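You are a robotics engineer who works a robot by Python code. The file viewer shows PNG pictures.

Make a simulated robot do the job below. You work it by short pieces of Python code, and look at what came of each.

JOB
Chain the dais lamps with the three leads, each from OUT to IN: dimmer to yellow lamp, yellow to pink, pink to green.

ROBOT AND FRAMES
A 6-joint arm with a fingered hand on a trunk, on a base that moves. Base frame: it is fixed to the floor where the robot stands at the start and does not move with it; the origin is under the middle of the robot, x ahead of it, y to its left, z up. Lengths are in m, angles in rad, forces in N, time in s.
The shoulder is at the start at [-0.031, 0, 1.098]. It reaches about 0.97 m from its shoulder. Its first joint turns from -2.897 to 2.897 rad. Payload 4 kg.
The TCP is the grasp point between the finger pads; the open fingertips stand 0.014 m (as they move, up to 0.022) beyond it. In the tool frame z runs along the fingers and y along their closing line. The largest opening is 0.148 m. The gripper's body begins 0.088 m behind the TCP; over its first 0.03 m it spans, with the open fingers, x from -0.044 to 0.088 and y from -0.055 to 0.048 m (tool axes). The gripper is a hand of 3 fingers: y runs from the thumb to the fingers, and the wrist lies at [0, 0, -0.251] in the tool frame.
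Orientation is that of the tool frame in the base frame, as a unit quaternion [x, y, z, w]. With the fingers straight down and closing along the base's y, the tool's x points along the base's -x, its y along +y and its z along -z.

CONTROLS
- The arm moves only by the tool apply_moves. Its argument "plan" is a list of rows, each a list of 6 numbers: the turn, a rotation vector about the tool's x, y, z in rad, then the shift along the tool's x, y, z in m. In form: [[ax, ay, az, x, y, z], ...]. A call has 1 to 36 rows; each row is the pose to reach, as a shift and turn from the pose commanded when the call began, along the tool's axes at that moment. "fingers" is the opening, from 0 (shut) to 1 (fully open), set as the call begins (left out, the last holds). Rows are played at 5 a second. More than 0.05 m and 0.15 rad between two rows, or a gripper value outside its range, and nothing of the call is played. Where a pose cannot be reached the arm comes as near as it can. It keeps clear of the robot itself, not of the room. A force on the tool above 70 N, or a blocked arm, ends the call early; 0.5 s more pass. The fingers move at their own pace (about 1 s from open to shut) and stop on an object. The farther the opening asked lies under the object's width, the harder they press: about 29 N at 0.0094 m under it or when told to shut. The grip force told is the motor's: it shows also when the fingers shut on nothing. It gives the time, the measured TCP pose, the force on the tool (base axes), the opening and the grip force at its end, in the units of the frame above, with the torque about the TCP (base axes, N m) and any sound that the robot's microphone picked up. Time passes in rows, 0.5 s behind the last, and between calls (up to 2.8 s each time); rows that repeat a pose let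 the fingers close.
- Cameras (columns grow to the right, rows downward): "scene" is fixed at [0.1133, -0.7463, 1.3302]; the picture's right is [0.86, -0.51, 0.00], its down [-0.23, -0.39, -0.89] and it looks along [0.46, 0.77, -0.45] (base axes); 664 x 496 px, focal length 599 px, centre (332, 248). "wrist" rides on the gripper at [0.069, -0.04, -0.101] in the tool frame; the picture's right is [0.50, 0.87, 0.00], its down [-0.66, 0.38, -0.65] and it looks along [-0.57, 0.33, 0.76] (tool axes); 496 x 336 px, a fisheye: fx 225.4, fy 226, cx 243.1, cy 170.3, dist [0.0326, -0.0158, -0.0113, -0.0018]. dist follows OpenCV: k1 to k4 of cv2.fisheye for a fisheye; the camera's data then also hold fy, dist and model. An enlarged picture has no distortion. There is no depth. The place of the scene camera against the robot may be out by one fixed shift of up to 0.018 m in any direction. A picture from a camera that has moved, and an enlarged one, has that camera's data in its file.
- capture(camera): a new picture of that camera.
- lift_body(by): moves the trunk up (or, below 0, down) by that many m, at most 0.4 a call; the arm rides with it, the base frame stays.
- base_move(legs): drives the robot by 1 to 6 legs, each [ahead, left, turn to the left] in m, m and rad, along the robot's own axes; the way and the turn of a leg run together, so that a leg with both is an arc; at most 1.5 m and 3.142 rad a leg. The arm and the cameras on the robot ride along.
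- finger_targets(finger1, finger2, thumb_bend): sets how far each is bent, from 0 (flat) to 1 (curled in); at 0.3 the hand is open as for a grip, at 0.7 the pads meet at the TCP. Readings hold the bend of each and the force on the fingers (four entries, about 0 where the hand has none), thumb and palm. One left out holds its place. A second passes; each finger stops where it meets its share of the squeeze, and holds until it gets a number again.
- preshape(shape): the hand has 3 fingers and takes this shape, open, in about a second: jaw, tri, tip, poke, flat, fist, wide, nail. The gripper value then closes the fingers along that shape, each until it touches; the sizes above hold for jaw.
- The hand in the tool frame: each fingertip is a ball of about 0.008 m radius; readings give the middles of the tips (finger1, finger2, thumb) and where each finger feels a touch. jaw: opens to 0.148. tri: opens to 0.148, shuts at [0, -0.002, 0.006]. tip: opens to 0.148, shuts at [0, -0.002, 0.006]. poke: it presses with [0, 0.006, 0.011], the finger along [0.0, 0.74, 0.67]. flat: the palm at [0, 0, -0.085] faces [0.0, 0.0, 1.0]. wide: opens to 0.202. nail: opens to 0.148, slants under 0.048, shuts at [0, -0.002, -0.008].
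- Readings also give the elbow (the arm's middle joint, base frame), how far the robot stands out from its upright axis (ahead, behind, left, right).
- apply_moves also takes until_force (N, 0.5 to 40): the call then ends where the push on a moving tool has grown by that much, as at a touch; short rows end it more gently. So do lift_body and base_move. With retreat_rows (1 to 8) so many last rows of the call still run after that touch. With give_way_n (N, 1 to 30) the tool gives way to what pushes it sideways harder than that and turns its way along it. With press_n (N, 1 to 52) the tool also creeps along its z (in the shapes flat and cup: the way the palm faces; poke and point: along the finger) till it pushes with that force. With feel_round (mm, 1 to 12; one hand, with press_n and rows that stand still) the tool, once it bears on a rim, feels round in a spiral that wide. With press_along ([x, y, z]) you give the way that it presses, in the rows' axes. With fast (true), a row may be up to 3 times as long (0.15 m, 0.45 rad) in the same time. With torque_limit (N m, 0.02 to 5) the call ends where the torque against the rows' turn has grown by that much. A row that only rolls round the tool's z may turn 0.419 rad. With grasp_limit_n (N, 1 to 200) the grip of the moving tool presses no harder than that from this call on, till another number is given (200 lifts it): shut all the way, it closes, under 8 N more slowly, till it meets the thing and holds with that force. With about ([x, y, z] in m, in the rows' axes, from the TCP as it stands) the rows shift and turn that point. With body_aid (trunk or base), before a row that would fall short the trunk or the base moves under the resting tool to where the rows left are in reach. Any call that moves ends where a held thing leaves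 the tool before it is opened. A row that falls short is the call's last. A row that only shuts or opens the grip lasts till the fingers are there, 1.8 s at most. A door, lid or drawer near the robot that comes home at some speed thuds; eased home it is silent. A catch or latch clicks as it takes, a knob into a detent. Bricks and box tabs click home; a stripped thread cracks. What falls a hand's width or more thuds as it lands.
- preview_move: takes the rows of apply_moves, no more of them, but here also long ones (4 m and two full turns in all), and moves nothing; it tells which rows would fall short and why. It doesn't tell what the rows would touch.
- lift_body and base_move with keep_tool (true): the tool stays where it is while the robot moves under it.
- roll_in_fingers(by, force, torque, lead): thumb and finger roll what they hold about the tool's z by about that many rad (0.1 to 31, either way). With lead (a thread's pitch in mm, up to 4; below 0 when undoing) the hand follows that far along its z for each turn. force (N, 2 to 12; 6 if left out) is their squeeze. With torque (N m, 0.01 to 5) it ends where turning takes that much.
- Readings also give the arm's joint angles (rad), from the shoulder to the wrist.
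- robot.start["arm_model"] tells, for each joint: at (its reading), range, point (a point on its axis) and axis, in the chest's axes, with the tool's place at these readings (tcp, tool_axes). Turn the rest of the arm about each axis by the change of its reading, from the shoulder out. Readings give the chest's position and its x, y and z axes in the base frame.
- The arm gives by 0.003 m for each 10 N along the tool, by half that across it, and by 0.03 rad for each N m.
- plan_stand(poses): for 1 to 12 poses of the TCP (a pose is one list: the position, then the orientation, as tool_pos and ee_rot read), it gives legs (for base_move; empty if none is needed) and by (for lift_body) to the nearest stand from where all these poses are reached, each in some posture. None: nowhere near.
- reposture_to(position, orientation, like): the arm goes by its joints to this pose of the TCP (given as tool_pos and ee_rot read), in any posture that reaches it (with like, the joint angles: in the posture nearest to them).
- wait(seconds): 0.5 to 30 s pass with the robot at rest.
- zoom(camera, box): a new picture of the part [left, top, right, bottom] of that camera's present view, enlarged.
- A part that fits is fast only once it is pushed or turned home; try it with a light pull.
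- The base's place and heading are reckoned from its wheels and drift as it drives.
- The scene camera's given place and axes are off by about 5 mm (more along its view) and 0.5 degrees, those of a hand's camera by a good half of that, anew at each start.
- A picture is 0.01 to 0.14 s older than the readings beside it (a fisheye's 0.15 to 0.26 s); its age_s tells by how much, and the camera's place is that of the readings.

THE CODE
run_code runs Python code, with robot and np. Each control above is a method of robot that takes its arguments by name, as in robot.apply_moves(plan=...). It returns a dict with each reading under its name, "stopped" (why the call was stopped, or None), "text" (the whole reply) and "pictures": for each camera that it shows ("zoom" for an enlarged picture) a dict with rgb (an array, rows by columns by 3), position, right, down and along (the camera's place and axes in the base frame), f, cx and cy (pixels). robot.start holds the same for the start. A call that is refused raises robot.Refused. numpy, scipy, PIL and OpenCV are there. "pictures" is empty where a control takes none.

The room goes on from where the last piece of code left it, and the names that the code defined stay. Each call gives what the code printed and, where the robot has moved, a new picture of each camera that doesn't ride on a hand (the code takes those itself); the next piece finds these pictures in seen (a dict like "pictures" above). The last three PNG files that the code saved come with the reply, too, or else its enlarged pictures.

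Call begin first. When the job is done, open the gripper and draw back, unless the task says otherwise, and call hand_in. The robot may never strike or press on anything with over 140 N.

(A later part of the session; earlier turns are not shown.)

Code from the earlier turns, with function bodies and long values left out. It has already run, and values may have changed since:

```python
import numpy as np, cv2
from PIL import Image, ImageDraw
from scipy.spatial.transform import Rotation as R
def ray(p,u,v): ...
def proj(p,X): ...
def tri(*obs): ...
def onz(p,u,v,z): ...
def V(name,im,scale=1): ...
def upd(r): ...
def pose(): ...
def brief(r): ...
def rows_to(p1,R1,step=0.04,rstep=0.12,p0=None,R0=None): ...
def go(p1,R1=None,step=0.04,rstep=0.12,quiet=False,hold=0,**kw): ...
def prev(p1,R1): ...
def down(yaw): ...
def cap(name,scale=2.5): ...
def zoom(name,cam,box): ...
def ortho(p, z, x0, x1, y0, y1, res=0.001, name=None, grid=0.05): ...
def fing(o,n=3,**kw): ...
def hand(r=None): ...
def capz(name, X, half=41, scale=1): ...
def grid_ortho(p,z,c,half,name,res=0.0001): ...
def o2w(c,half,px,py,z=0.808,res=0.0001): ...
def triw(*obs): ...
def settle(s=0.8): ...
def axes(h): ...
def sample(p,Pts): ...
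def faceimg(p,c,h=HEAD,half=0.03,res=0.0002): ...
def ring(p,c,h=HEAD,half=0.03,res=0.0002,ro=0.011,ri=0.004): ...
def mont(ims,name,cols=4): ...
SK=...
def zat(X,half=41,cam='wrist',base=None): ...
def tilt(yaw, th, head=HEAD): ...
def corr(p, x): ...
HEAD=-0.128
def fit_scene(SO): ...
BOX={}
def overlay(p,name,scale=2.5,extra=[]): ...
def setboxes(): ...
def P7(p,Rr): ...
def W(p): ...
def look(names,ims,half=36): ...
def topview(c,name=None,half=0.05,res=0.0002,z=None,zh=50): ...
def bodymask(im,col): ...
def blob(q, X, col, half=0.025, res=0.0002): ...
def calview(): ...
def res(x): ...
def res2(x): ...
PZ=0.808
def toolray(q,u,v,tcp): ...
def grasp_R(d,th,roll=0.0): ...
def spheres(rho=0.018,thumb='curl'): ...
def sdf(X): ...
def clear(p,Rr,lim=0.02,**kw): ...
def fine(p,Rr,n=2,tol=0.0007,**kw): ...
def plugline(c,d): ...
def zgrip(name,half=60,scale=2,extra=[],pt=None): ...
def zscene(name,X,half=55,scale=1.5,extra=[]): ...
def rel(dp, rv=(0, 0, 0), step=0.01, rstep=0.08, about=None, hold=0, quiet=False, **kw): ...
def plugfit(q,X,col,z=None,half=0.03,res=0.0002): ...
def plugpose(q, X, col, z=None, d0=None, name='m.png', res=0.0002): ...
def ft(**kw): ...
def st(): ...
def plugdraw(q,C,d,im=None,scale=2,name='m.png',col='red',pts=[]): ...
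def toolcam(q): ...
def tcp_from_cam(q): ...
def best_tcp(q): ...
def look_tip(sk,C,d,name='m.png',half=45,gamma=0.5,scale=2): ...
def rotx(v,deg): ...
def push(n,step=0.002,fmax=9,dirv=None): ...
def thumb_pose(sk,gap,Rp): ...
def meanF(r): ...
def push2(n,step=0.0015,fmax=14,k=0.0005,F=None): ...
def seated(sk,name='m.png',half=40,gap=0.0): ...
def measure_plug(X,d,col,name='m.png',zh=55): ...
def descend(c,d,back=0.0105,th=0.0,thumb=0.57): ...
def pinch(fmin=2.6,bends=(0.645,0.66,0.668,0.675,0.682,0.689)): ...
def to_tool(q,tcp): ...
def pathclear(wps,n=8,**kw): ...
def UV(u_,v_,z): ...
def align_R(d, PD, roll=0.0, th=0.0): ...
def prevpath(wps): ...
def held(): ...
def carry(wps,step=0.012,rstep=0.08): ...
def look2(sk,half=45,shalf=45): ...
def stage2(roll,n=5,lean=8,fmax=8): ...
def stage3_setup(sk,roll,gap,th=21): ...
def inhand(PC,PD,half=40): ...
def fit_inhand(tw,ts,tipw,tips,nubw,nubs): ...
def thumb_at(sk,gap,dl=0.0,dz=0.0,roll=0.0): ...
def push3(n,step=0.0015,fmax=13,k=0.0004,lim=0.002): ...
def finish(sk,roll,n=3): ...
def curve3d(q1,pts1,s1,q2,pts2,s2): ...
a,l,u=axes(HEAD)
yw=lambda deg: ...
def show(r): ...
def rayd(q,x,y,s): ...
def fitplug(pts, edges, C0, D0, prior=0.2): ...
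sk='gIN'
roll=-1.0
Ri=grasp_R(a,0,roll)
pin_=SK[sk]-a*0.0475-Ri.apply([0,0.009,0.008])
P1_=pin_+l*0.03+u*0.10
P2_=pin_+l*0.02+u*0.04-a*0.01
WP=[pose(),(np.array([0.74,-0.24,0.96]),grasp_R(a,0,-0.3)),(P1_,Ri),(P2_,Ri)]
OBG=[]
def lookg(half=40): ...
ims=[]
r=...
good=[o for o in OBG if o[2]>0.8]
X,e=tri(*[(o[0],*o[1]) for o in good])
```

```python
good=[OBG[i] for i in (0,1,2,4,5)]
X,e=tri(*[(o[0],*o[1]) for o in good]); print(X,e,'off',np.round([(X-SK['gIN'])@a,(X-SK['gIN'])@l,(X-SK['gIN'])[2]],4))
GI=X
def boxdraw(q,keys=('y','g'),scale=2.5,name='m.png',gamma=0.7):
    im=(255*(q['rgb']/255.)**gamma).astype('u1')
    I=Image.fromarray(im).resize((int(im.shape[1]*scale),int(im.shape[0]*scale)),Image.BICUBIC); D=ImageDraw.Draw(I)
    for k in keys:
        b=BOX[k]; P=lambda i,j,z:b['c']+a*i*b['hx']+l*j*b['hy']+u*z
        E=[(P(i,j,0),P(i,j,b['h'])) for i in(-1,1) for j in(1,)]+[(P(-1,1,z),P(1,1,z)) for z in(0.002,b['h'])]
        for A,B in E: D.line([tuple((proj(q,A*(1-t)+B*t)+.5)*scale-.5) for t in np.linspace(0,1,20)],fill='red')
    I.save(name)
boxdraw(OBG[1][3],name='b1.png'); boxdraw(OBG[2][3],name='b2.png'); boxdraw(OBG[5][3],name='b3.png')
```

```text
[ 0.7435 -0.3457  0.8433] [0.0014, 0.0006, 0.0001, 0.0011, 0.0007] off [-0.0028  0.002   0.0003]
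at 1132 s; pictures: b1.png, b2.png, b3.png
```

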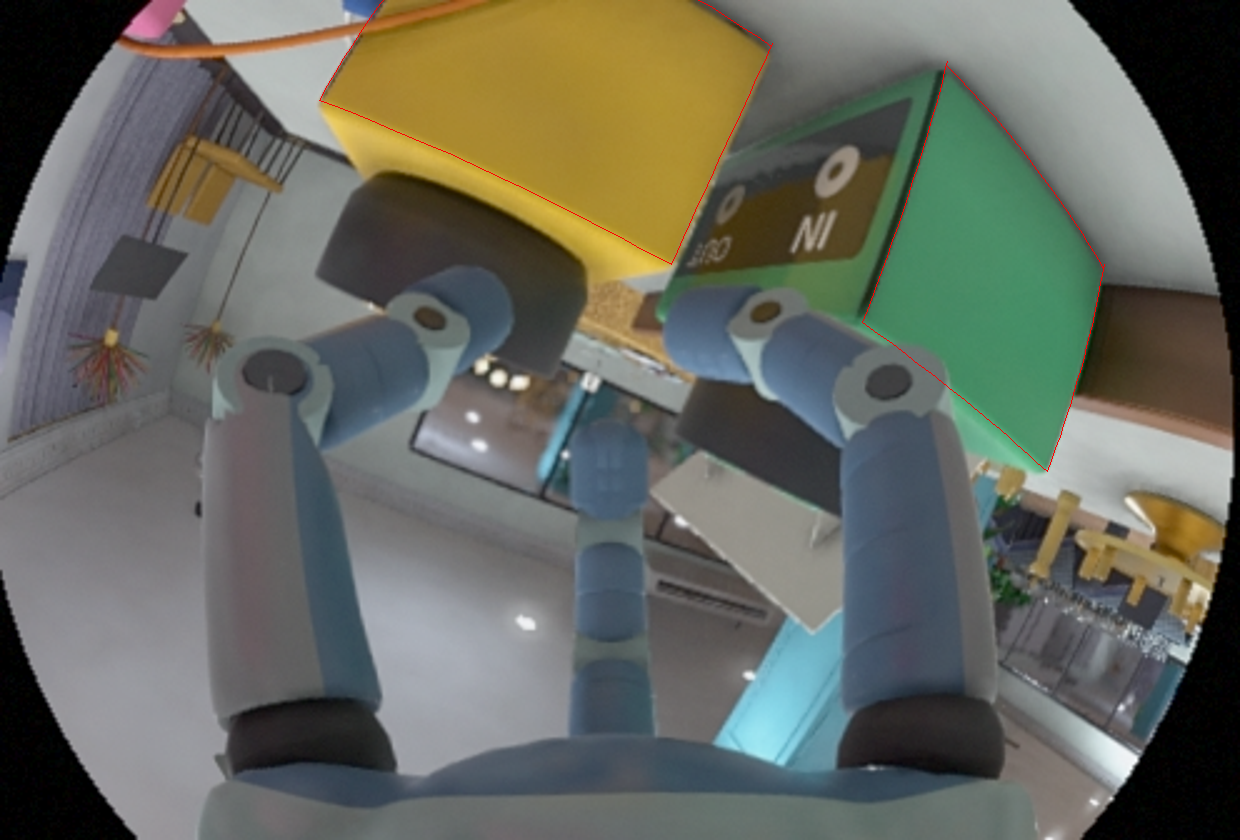

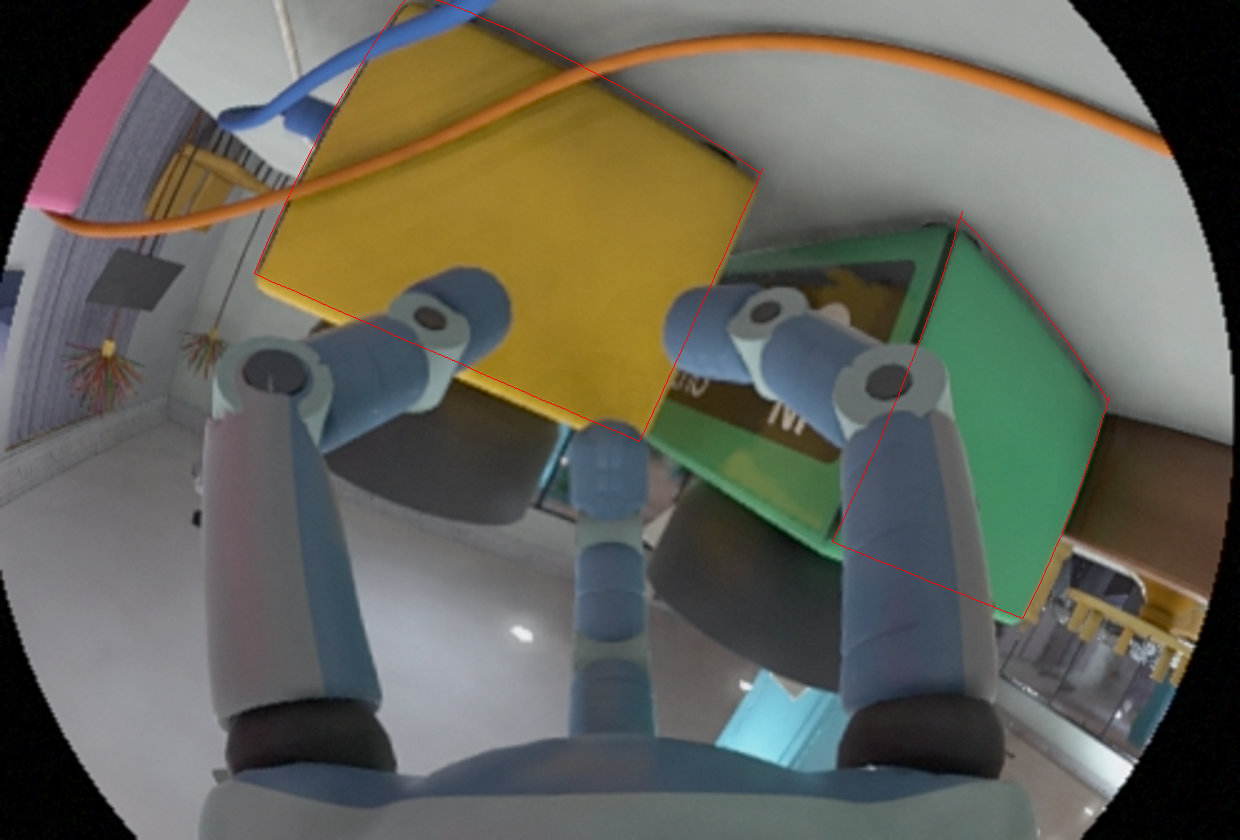

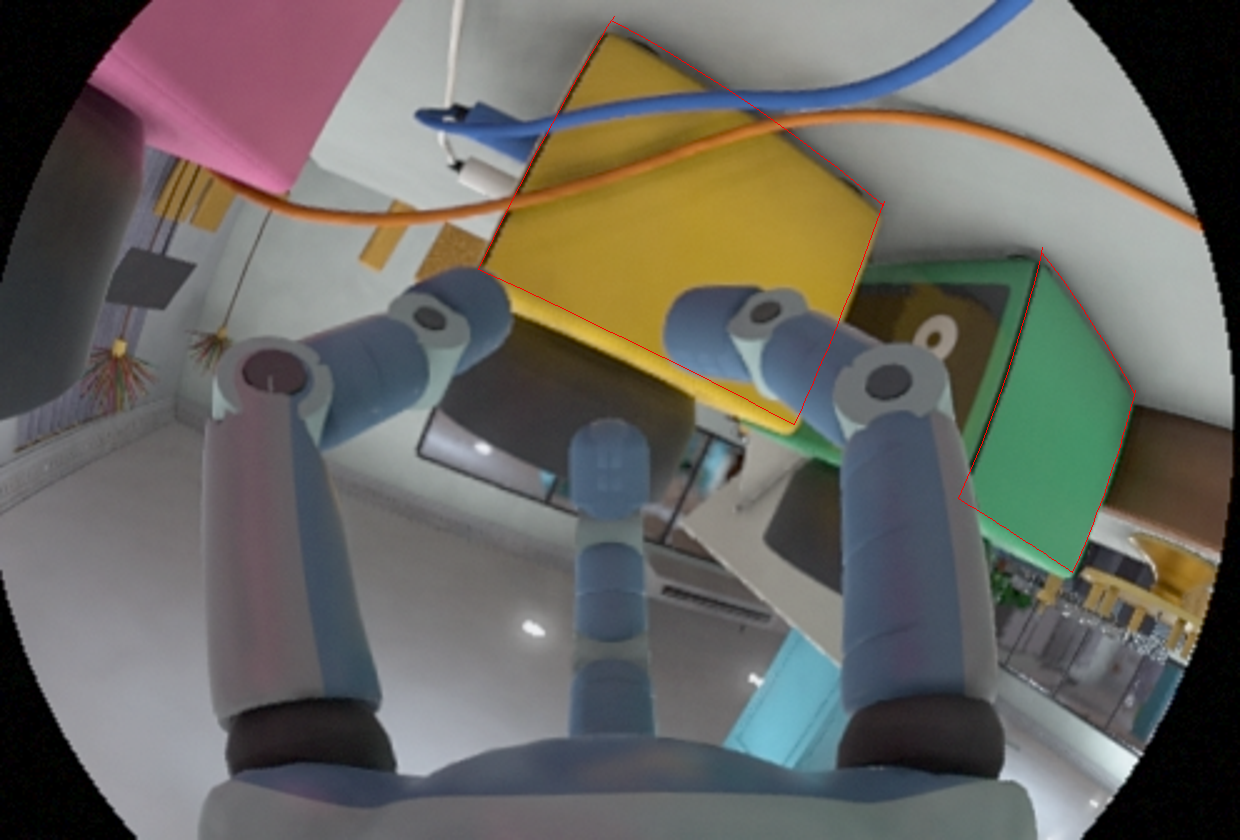

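```python
SK['gIN']=SK['gIN']-a*0.002+l*0.001+u*0.0003
for k in 'pyg': BOX[k]['h']=0.103
c=np.array([0.776,-0.208,PZ]); d=np.array([1,-0.1,0]); d/=np.linalg.norm(d)
Rg=grasp_R(d,0); pg=c-d*0.0105; pg[2]=0.8155
p,Rr=pose()
WP=[(p,Rr),(p+l*0.02+u*0.05,Rr),(pg+[-0.02,-0.01,0.14],Rg),(pg+[0,0,0.045],Rg),(pg,Rg)]
print(pathclear(WP,rho=0.035,thumb=0.035)); prevpath(WP[1:])
go(*WP[1],step=0.015,quiet=True); go(*WP[2],step=0.02,quiet=True); fing(0.4,grasp_limit_n=8); go(*WP[3],step=0.02,hold=1); settle()
c,d=measure_plug(c,d,'orange')
```

```text
{'f1-table': -0.0, 'f2-table': -0.0, 'th-table': -0.0, 'pin-table': 0.0035, 'cam-d': 0.0185}
every row is in reach
fingertips at the last pose, as now bent (base frame): [[0.779, -0.189, 0.81], [0.774, -0.228, 0.81], [0.732, -0.204, 0.81]]
t 1138.2 pos [0.7667, -0.2047, 0.8592] q [0.743, 0.67, 0.0, -0.001] F [0.2, -0.6, 0.2] T [0.04, -0.01, 0.0] w 0.059 ff 0.1 stop None
plug [ 0.772  -0.2048  0.808 ] [ 0.9793 -0.2023  0.    ] width 0.0157 tcp-cam [-0.6  1.8  0.3]
at 1139 s; pictures: scene, m.png
```

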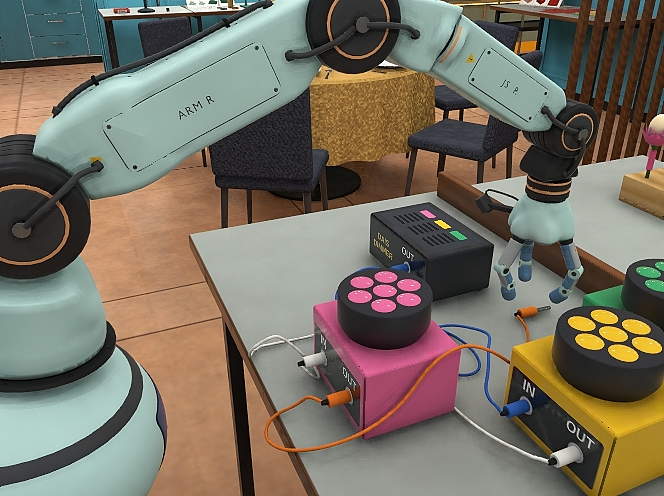

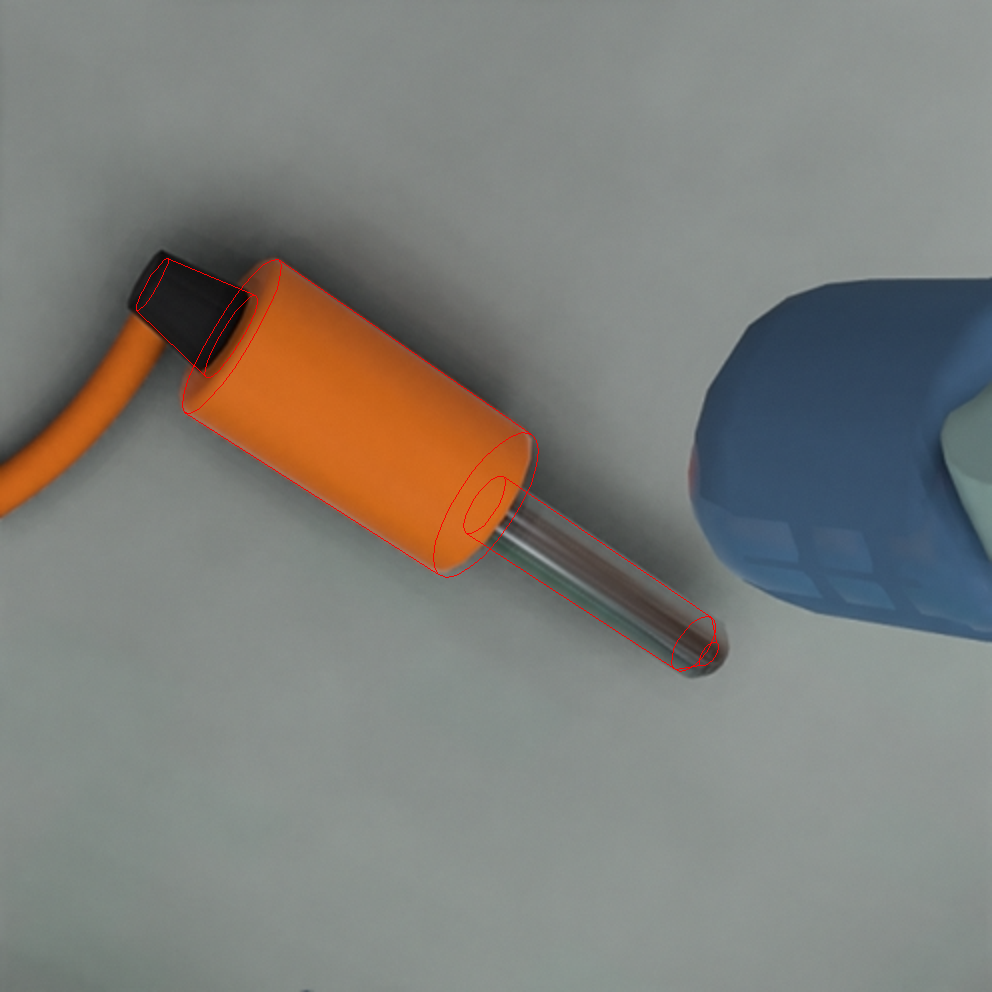

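```python
c=c+np.array([-0.0006,0.0009,0])
pg=descend(c,d)
qw=zgrip('g2'); tw=toolcam(qw); plugdraw(tw,np.array([0,0.0105,0.0075]),np.array([0,1.,0]),name='g2.png')
zscene('gs',c,half=42)
```

```text
hover err [-0.1 -2.1 16.4]
t 1145.8 pos [0.7595, -0.2025, 0.8143] q [0.773, 0.634, -0.001, -0.001] F [-0.1, 0.4, 0.4] T [-0.01, -0.02, -0.04] w 0.0338 ff 0.0 stop stopped in row 9: the force on the tool changed by as much as was asked; the commanded pose now lies on the row's line, as far along as the tool got
fingers w 0.0338 bend [0.62, 0.62, 0.56] tips [[0.019, 0.0109, 0.0066], [-0.0199, 0.0109, 0.0061], [0.0, -0.0342, 0.0062]] ff 0.3 [0.2, 0.1, 0.1, 0.0, 0.1, 0.0]
   touch None F [-0.2, -0.7, 1.6] pos [0.7595, -0.2025, 0.8143] None
at 1146 s; pictures: scene, g2.png, gs.png
```

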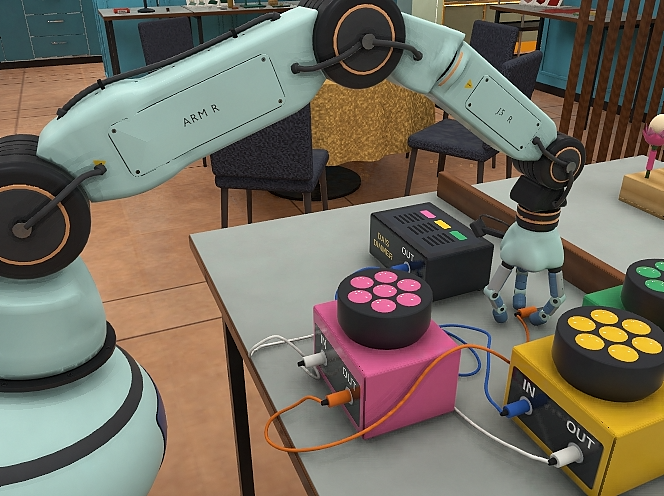

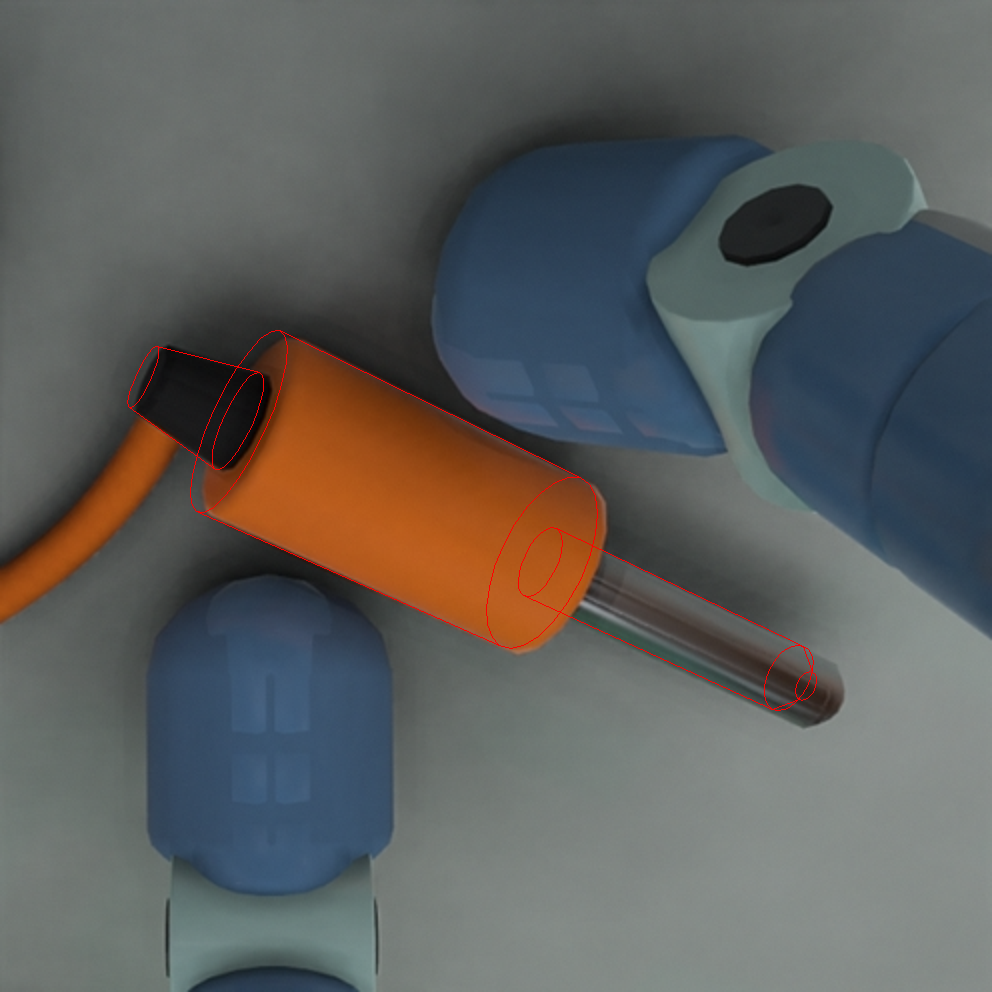

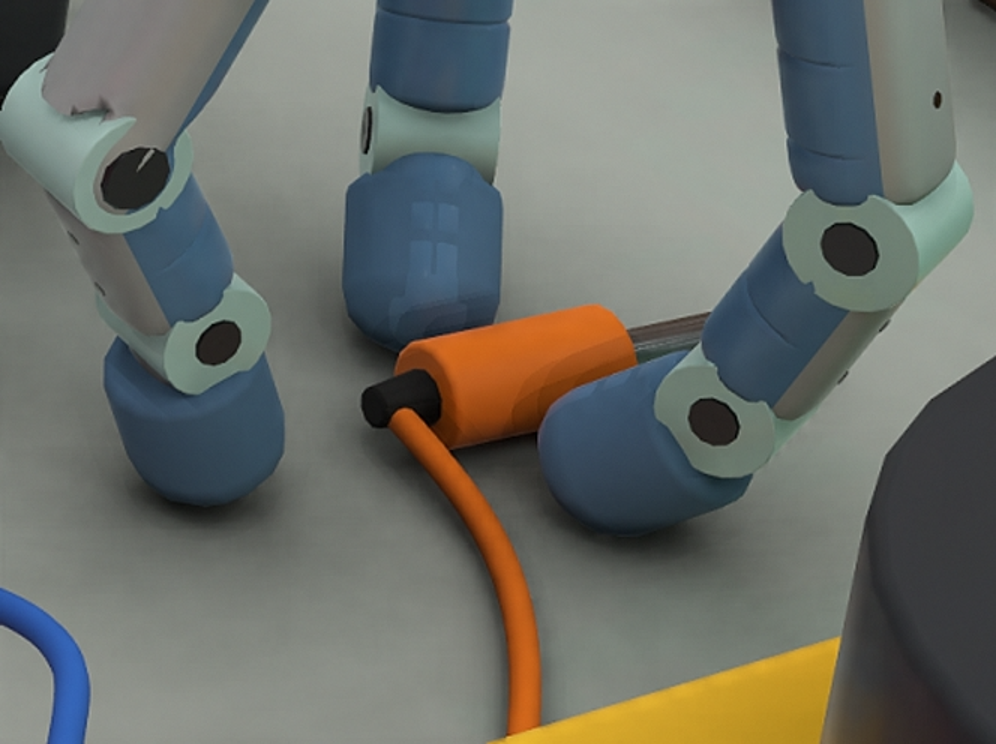

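```python
rel(d*0.0007+[0,0,0.0004],quiet=True,grasp_limit_n=8)
ft(finger1=.645,finger2=.645); ft(finger1=.66,finger2=.66); ft(finger1=.673,finger2=.673)
rel([0,0,.004],step=.001); st()
if held():
    rel([0,0,.03],step=.002); settle(); st()
PC=np.array([0,0.009,0.008]); PD=np.array([0,1.,0])
tw,ts=inhand(PC,PD)
```

```text
fingers w 0.0319 bend [0.64, 0.64, 0.56] tips [[0.0168, 0.009, 0.0057], [-0.0156, 0.0099, 0.0067], [0.0, -0.0342, 0.0062]] ff 0.3 [0.0, 0.2, 0.0, 0.0, 0.0, 0.0]
   touch [None, [-0.0151, 0.0097, 0.0151], None] F [-0.3, -0.6, -0.3] pos [0.7595, -0.2026, 0.8142] None
fingers w 0.0288 bend [0.66, 0.66, 0.56] tips [[0.0138, 0.0087, 0.0071], [-0.0128, 0.0078, 0.0061], [0.0, -0.0342, 0.0062]] ff 3.1 [3.1, 2.4, 0.1, 0.1, 0.0, 0.0]
   touch [[0.0082, 0.008, 0.0091], [-0.0066, 0.0086, 0.0073], None] F [0.2, 0.2, 0.7] pos [0.7596, -0.2025, 0.8147] None
fingers w 0.029 bend [0.65, 0.65, 0.56] tips [[0.0141, 0.0075, 0.0069], [-0.0129, 0.0079, 0.0073], [0.0, -0.0342, 0.0062]] ff 3.5 [2.7, 4.4, 0.0, 0.0, 0.0, 0.0]
   touch [[0.0066, 0.0084, 0.0087], [-0.009, 0.0081, 0.0098], None] F [-0.8, 0.9, 3.1] pos [0.7602, -0.2016, 0.8169] None
t 1150.8 pos [0.7594, -0.2025, 0.8187] q [0.773, 0.634, -0.001, -0.001] F [0.0, -0.8, 0.1] T [0.0, 0.0, 0.01] w 0.029 ff 2.5 stop None
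fingers w 0.029 bend [0.65, 0.65, 0.56] tips [[0.0141, 0.0075, 0.0069], [-0.014, 0.0083, 0.008], [0.0, -0.0342, 0.0062]] ff 2.5 [2.1, 2.2, 0.0, 0.1, 0.0, 0.1]
   touch [[0.007, 0.0078, 0.0096], [-0.007, 0.0082, 0.0074], None] F [0.0, -0.8, 0.1] pos [0.7594, -0.2025, 0.8187] None
t 1154.1 pos [0.759, -0.2013, 0.8514] q [0.773, 0.634, -0.001, -0.001] F [-0.1, -0.2, -0.6] T [0.01, -0.01, 0.01] w 0.029 ff 2.0 stop None
fingers w 0.029 bend [0.65, 0.65, 0.56] tips [[0.0141, 0.0075, 0.0069], [-0.014, 0.0083, 0.008], [0.0, -0.0342, 0.0062]] ff 2.6 [2.1, 2.3, 0.1, 0.0, 0.0, 0.1]
   touch [[0.0063, 0.0085, 0.008], [-0.0073, 0.008, 0.0081], None] F [-0.2, 0.3, 0.8] pos [0.759, -0.2013, 0.8509] None
at 1155 s; pictures: scene, g2.png, gs.png
```

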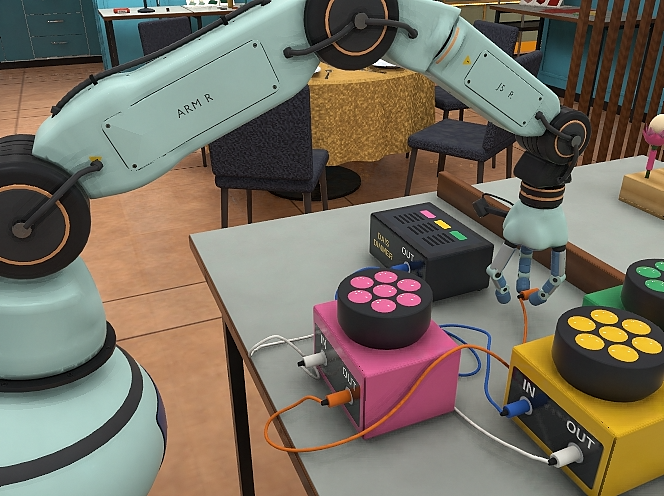

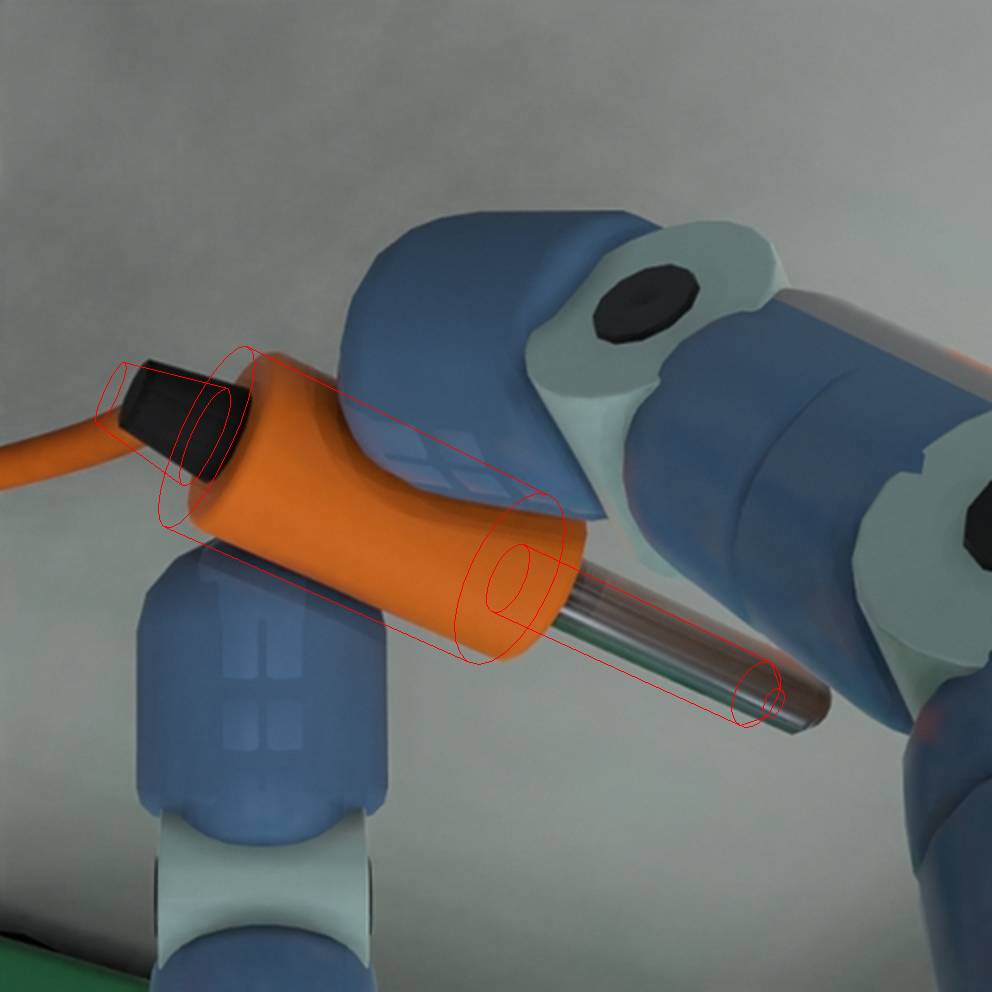

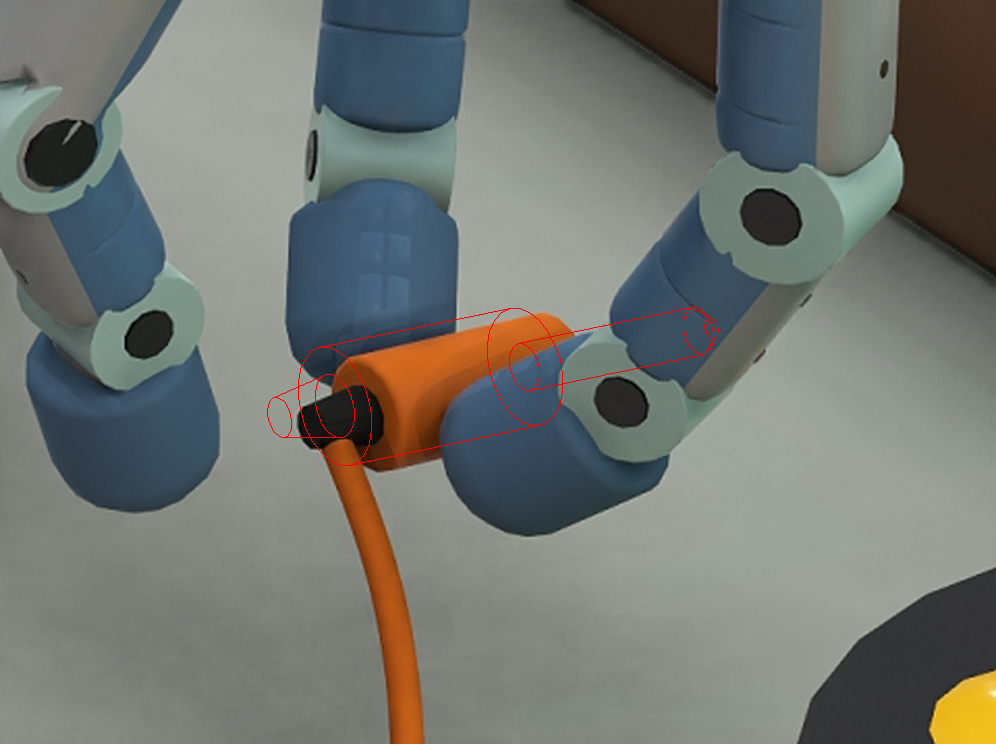

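```python
PC,PD=fitplug([(tw,2,818,712,0.0425,1),(tw,2,135,393,-0.022,1),(ts,1.5,312,429,-0.022,0.3)],
  [(tw,2,200,522,0.0075,1),(tw,2,495,657,0.0075,1),(tw,2,280,353,0.0075,1),(tw,2,560,626,0.003,1),(tw,2,785,730,0.003,1),(tw,2,590,576,0.003,1),(tw,2,810,673,0.003,1),(ts,1.5,360,356,0.0075,.5),(ts,1.5,535,313,0.0075,.5),(ts,1.5,400,468,0.0075,.5)],np.array([-0.0003,0.011,0.0085]),np.array([0,1,-0.04]),prior=1.0)
plugdraw(tw,PC,PD,name='g2.png')
Ri=align_R(a,PD,roll); pin_=SK[sk]-a*0.004-Ri.apply(PC+PD*0.0435)
p,Rr=pose()
WP=[(p,Rr),(np.array([0.735,-0.235,0.92]),grasp_R(a,0,-0.4)),(pin_+l*0.045+u*0.065-a*0.005,Ri)]
print(pathclear(WP,rho=0.016,thumb=0.035)); prevpath(WP[1:])
carry(WP[1:],step=0.005,rstep=0.05); settle(); st()
cap('w0',2)
zscene('gs',np.array([0.67,-0.28,0.88]),half=80)
```

```text
C [0.0001 0.0115 0.0093] D [ 0.0367  0.9977 -0.0566] res [-0.2 -0.1  0.3  0.2 -0.5  0.2 -0.6 -0.5  0.  -0.5 -0.4 -0.8 -0.3 -0.2 -0.6  0.   0.8  0.4]
{'pin-g': 0.0126, 'cam-d': 0.0241}
every row is in reach
fingertips at the last pose, as now bent (base frame): [[0.697, -0.286, 0.897], [0.694, -0.302, 0.92], [0.654, -0.284, 0.909]]
[0.7355, -0.236, 0.9186] [2.1, 2.1] [[0.0076, 0.0075, 0.0082], [-0.0071, 0.0082, 0.0084], None] [0.6, 0.0, -0.7] [0.061, 0.747, 0.0, 1.229, -0.445, 1.082, 0.298]
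[0.6871, -0.285, 0.9138] [2.1, 2.2] [[0.0064, 0.0082, 0.0092], [-0.0072, 0.0078, 0.0076], None] [-0.6, -0.3, -1.2] [-0.037, 0.853, 0.0, 1.346, -1.011, 1.326, 0.785]
fingers w 0.029 bend [0.65, 0.65, 0.56] tips [[0.0141, 0.0075, 0.0069], [-0.014, 0.0083, 0.008], [0.0, -0.0342, 0.0062]] ff 2.1 [2.2, 2.0, 0.0, 0.1, 0.0, 0.1]
   touch [[0.0074, 0.0076, 0.0087], [-0.007, 0.0078, 0.0082], None] F [1.2, 0.8, -0.7] pos [0.6876, -0.2847, 0.9136] None
at 1163 s; pictures: scene, g2.png, w0.png, gs.png
```

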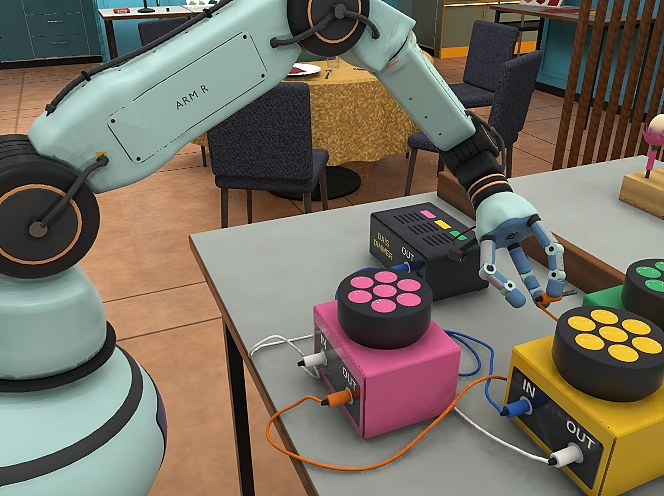

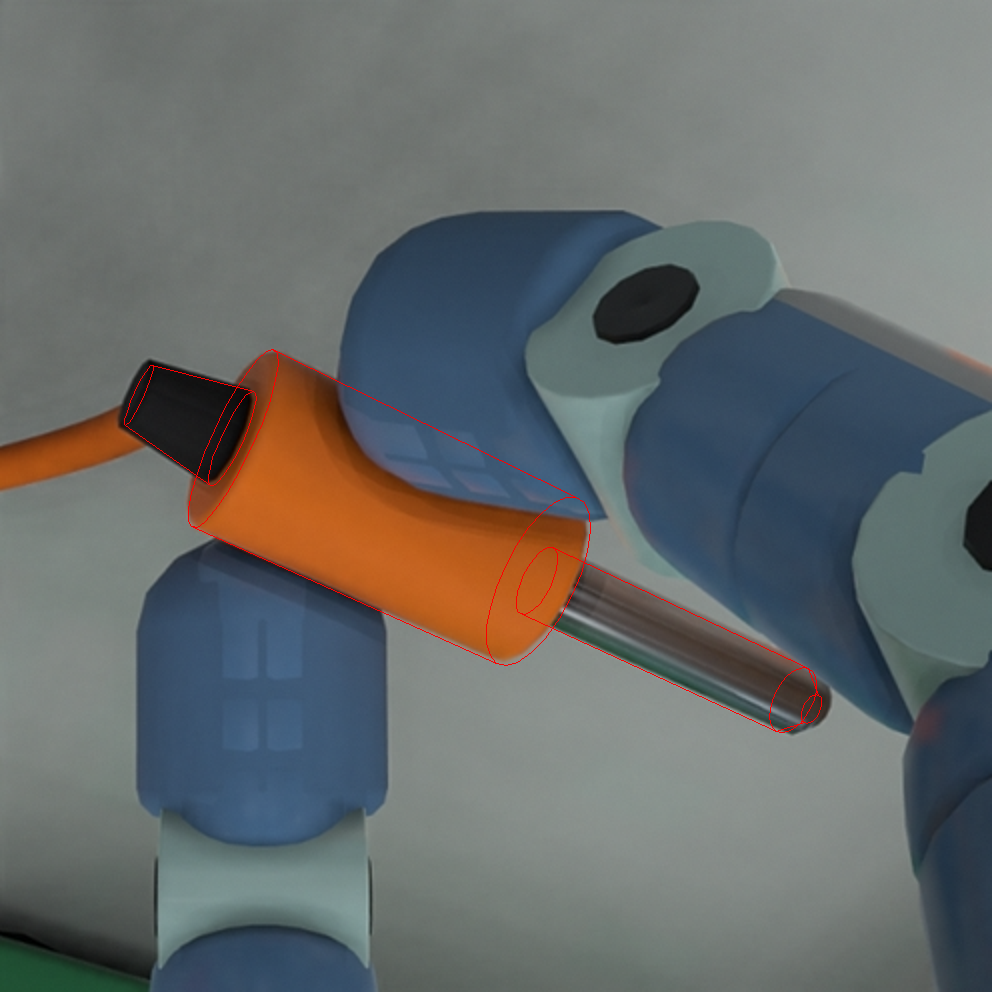

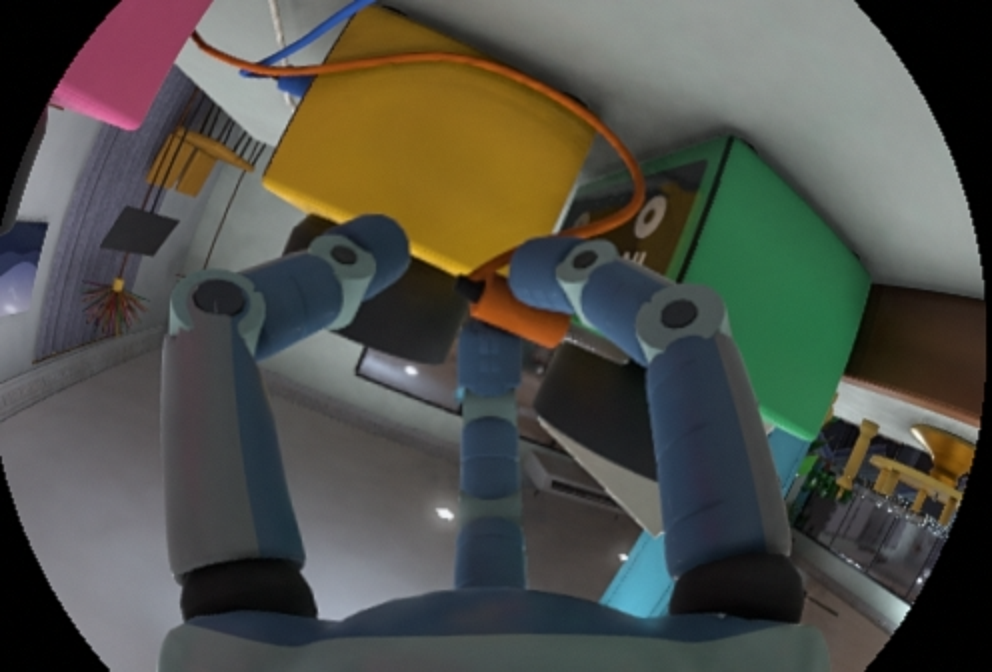

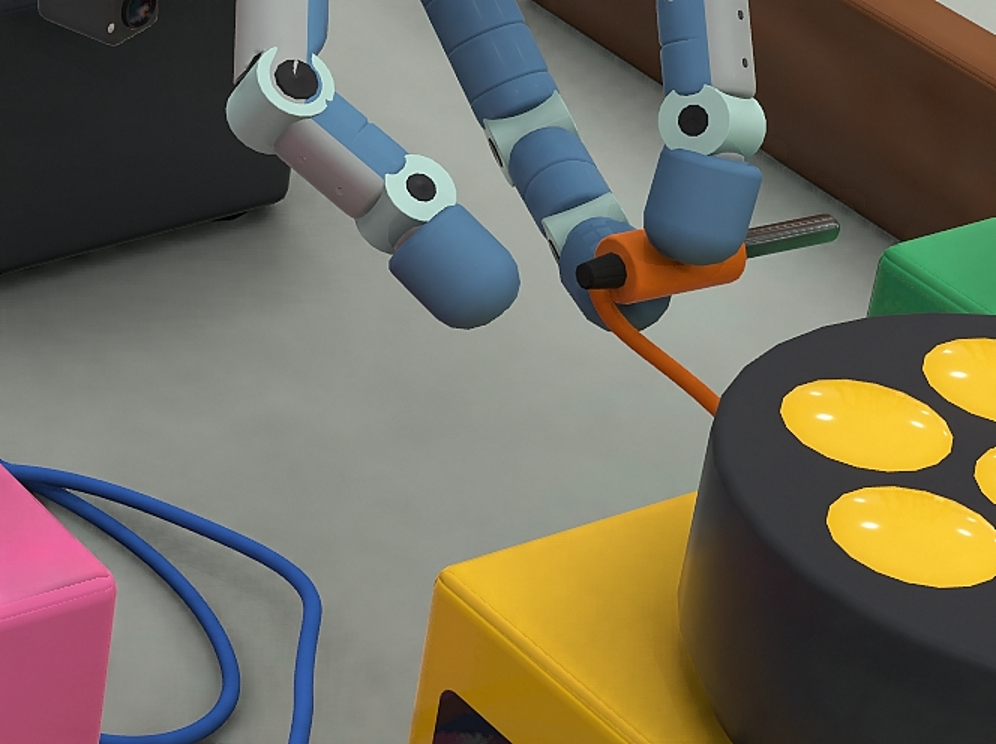

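```python
p,Rr=pose()
WP=[(p,Rr),(pin_+l*0.035+u*0.06-a*0.07,Ri),(pin_+l*0.03+u*0.018-a*0.07,Ri)]
print(pathclear(WP,rho=0.016,thumb=0.035)); prevpath(WP[1:])
for w in WP[1:]:
    r=go(*w,step=0.004,until_force=2.5)
    if r['stopped']: break
settle(); st()
cap('w0',2)
zscene('gs',np.array([0.63,-0.28,0.86]),half=80)
```

```text
{'cam-d': 0.0235, 'pin-g': 0.0134}
every row is in reach
fingertips at the last pose, as now bent (base frame): [[0.63, -0.293, 0.851], [0.627, -0.308, 0.874], [0.588, -0.291, 0.864]]
t 1166.6 pos [0.623, -0.2883, 0.9094] q [0.677, 0.558, -0.371, 0.304] F [-0.6, 0.5, 0.1] T [-0.05, 0.01, 0.02] w 0.029 ff 2.0 stop None
t 1169.1 pos [0.6224, -0.2901, 0.8659] q [0.677, 0.558, -0.372, 0.304] F [-0.5, -0.5, -0.1] T [0.05, -0.04, 0.02] w 0.029 ff 2.0 stop None
fingers w 0.029 bend [0.65, 0.65, 0.56] tips [[0.0141, 0.0075, 0.0069], [-0.014, 0.0083, 0.008], [0.0, -0.0342, 0.0062]] ff 2.5 [2.2, 2.2, 0.0, 0.0, 0.1, 0.0]
   touch [[0.0069, 0.008, 0.0095], [-0.0074, 0.008, 0.0078], None] F [1.1, 0.6, -0.2] pos [0.6224, -0.2901, 0.8661] None
at 1170 s; pictures: scene, w0.png, gs.png
```

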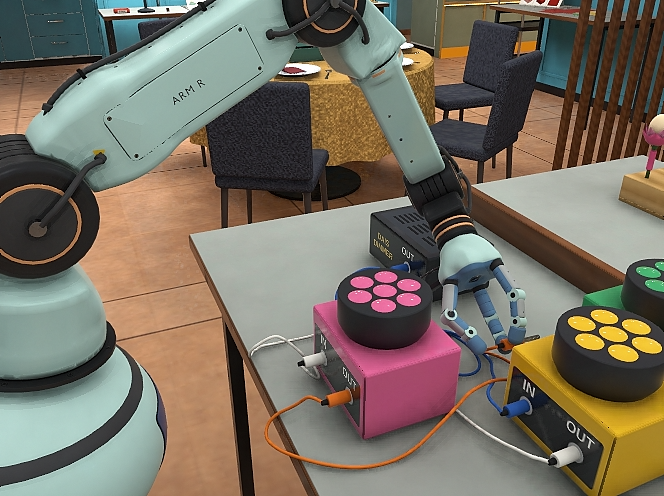

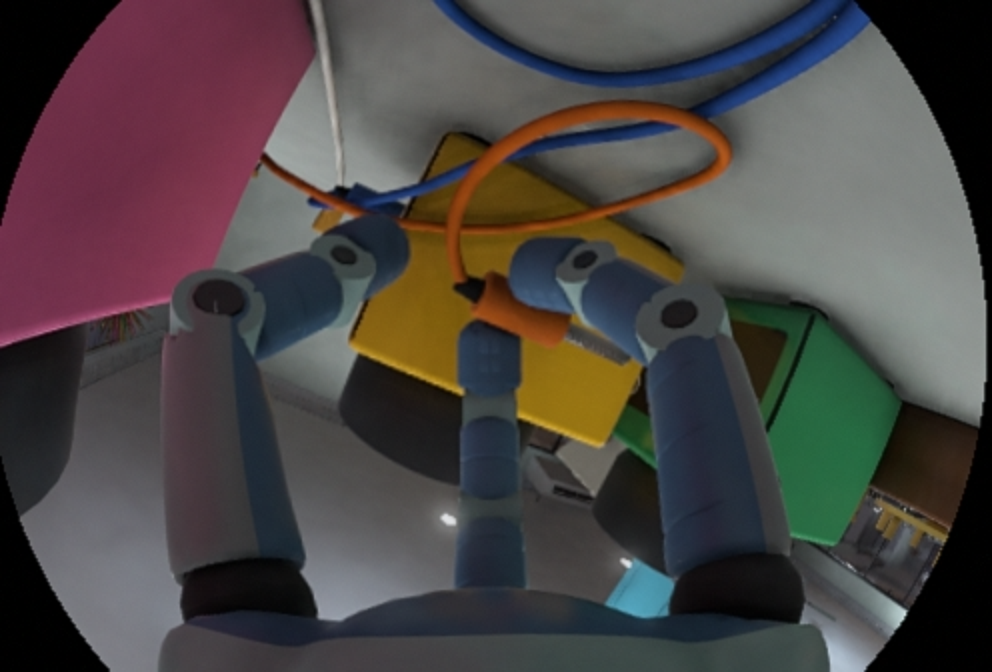

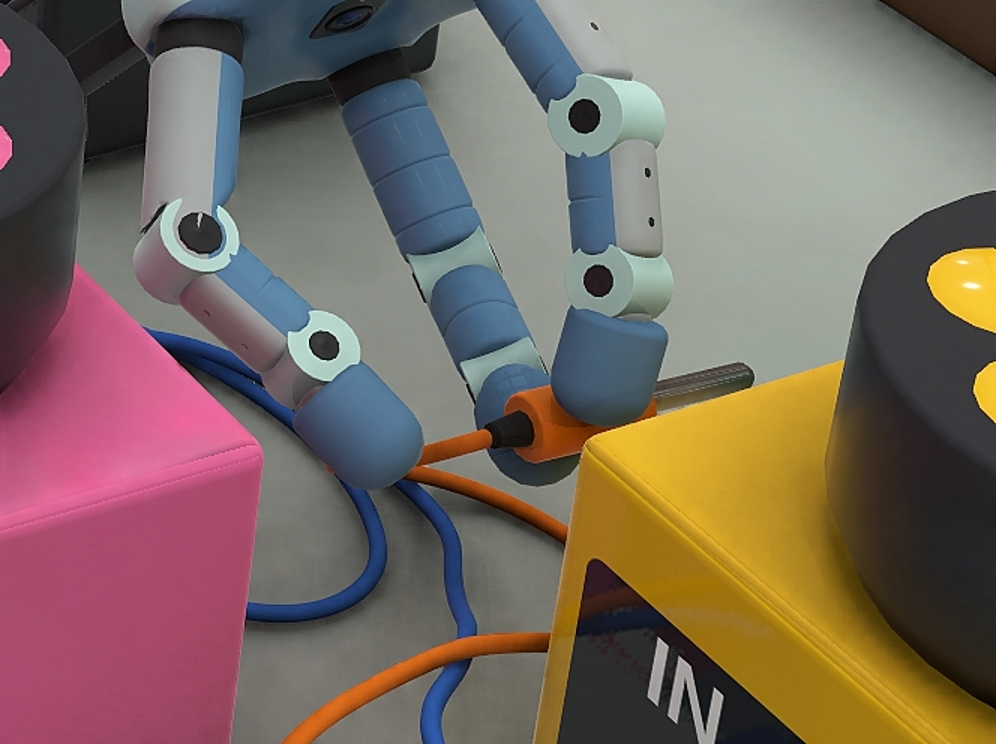

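```python
tw,ts=inhand(PC,PD,half=42)
```

```text
at 1170 s; pictures: g2.png, gs.png
```

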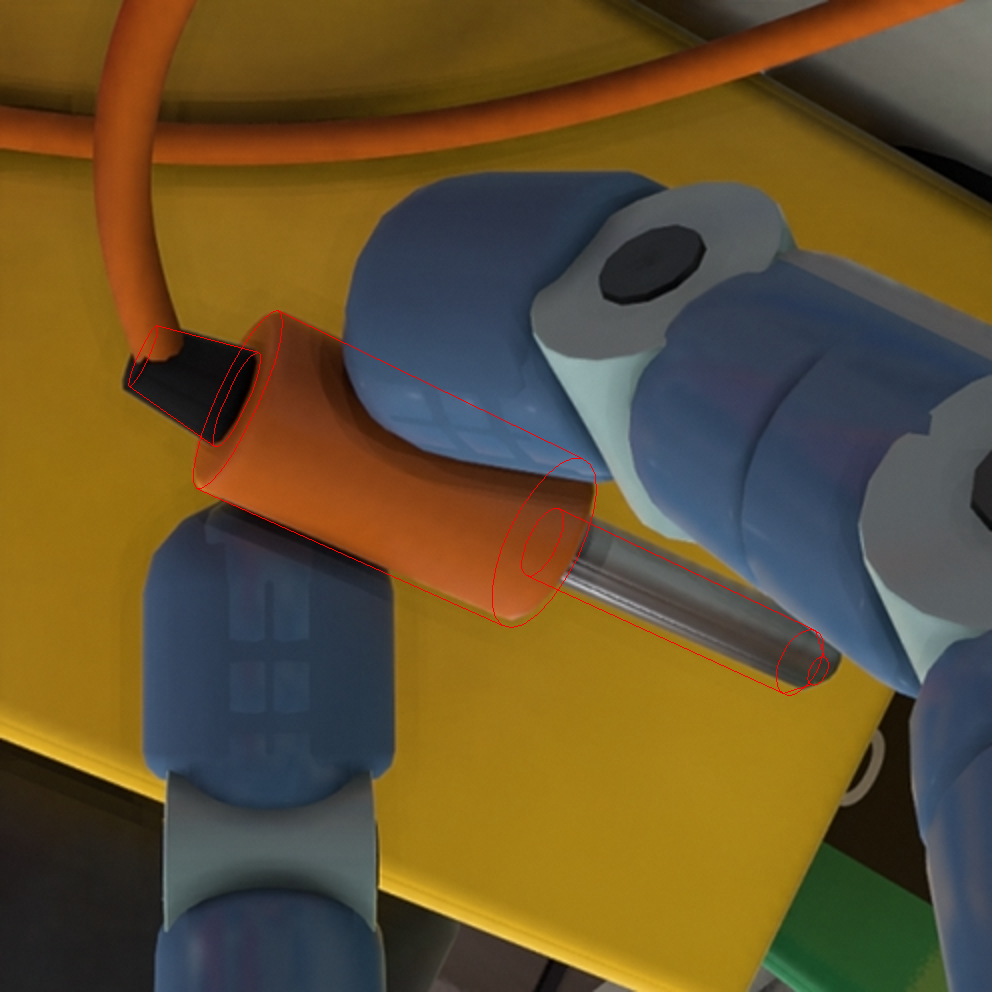

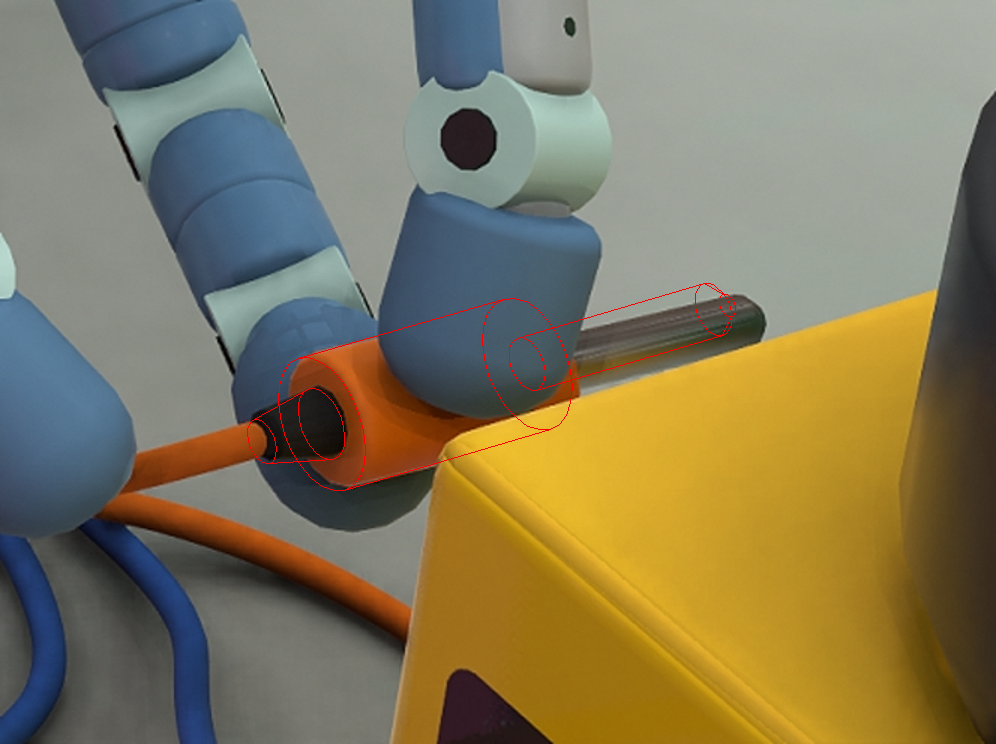

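```python
PC1,PD1=fit_inhand(tw,ts,(829,668),(756,320),(138,356),(259,440))
PC,PD=fitplug([(tw,2,828,668,0.0425,1),(tw,2,138,356,-0.022,1),(ts,1.5,260,440,-0.022,0.6),(ts,1.5,754,320,0.0425,0.6)],
  [(tw,2,203,485,0.0075,1),(tw,2,500,618,0.0075,1),(tw,2,283,313,0.0075,1),(tw,2,570,585,0.003,1),(tw,2,790,685,0.003,1),(tw,2,600,527,0.003,1),(tw,2,815,629,0.003,1),(ts,1.5,590,327,0.003,.6),(ts,1.5,735,295,0.003,.6),(ts,1.5,310,355,0.0075,.6)],np.array([-0.0002,0.0115,0.0085]),PD,prior=1.0)
plugdraw(tw,PC,PD,name='g2.png'); plugdraw(ts,PC,PD,scale=1.5,name='gs.png')
for yawd in (0,2,3):
    dd=R.from_rotvec(-u*np.radians(yawd)).apply(a)
    Rt=align_R(dd,PD,roll)
    for dep in (-0.004,0,0.005,0.01):
        pp=SK[sk]+dd*dep-Rt.apply(PC+PD*0.0435); print(yawd,dep,clear(pp,Rt,lim=0.012,rho=0.016,thumb=0.034))
```

```text
tip [0.0012 0.0559 0.0093] nub [-0.0008 -0.0107  0.0104] [0.0002, 0.0002] [0.0, 0.0] len 0.0666 C [-0.0001  0.0136  0.01  ] d [ 0.0299  0.9994 -0.0166]
C [0.0003 0.012  0.0094] D [ 0.0272  0.9994 -0.0204] res [-0.6 -0.3  0.9  0.3  0.1 -0.2 -0.8 -0.3 -0.4 -0.2 -0.1 -0.4 -0.3 -0.2 -0.5 -0.1 -0.3 -0.2  0.9  0.5]
0 -0.004 {'f2-y': 0.0018, 'th-y': 0.0106}
0 0 {'f2-y': 0.0018, 'th-y': 0.0106}
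0 0.005 {'f2-y': 0.0018, 'th-y': 0.0106}
0 0.01 {'f2-y': 0.0018, 'th-y': 0.0106}
2 -0.004 {'f2-y': 0.0036}
2 0 {'f2-y': 0.0034}
2 0.005 {'f2-y': 0.0033}
2 0.01 {'f2-y': 0.0031, 'f2-g': 0.0116}
3 -0.004 {'f2-y': 0.0045}
3 0 {'f2-y': 0.0043}
3 0.005 {'f2-y': 0.004}
3 0.01 {'f2-y': 0.0038, 'f2-g': 0.0112}
at 1170 s; pictures: g2.png, gs.png
```

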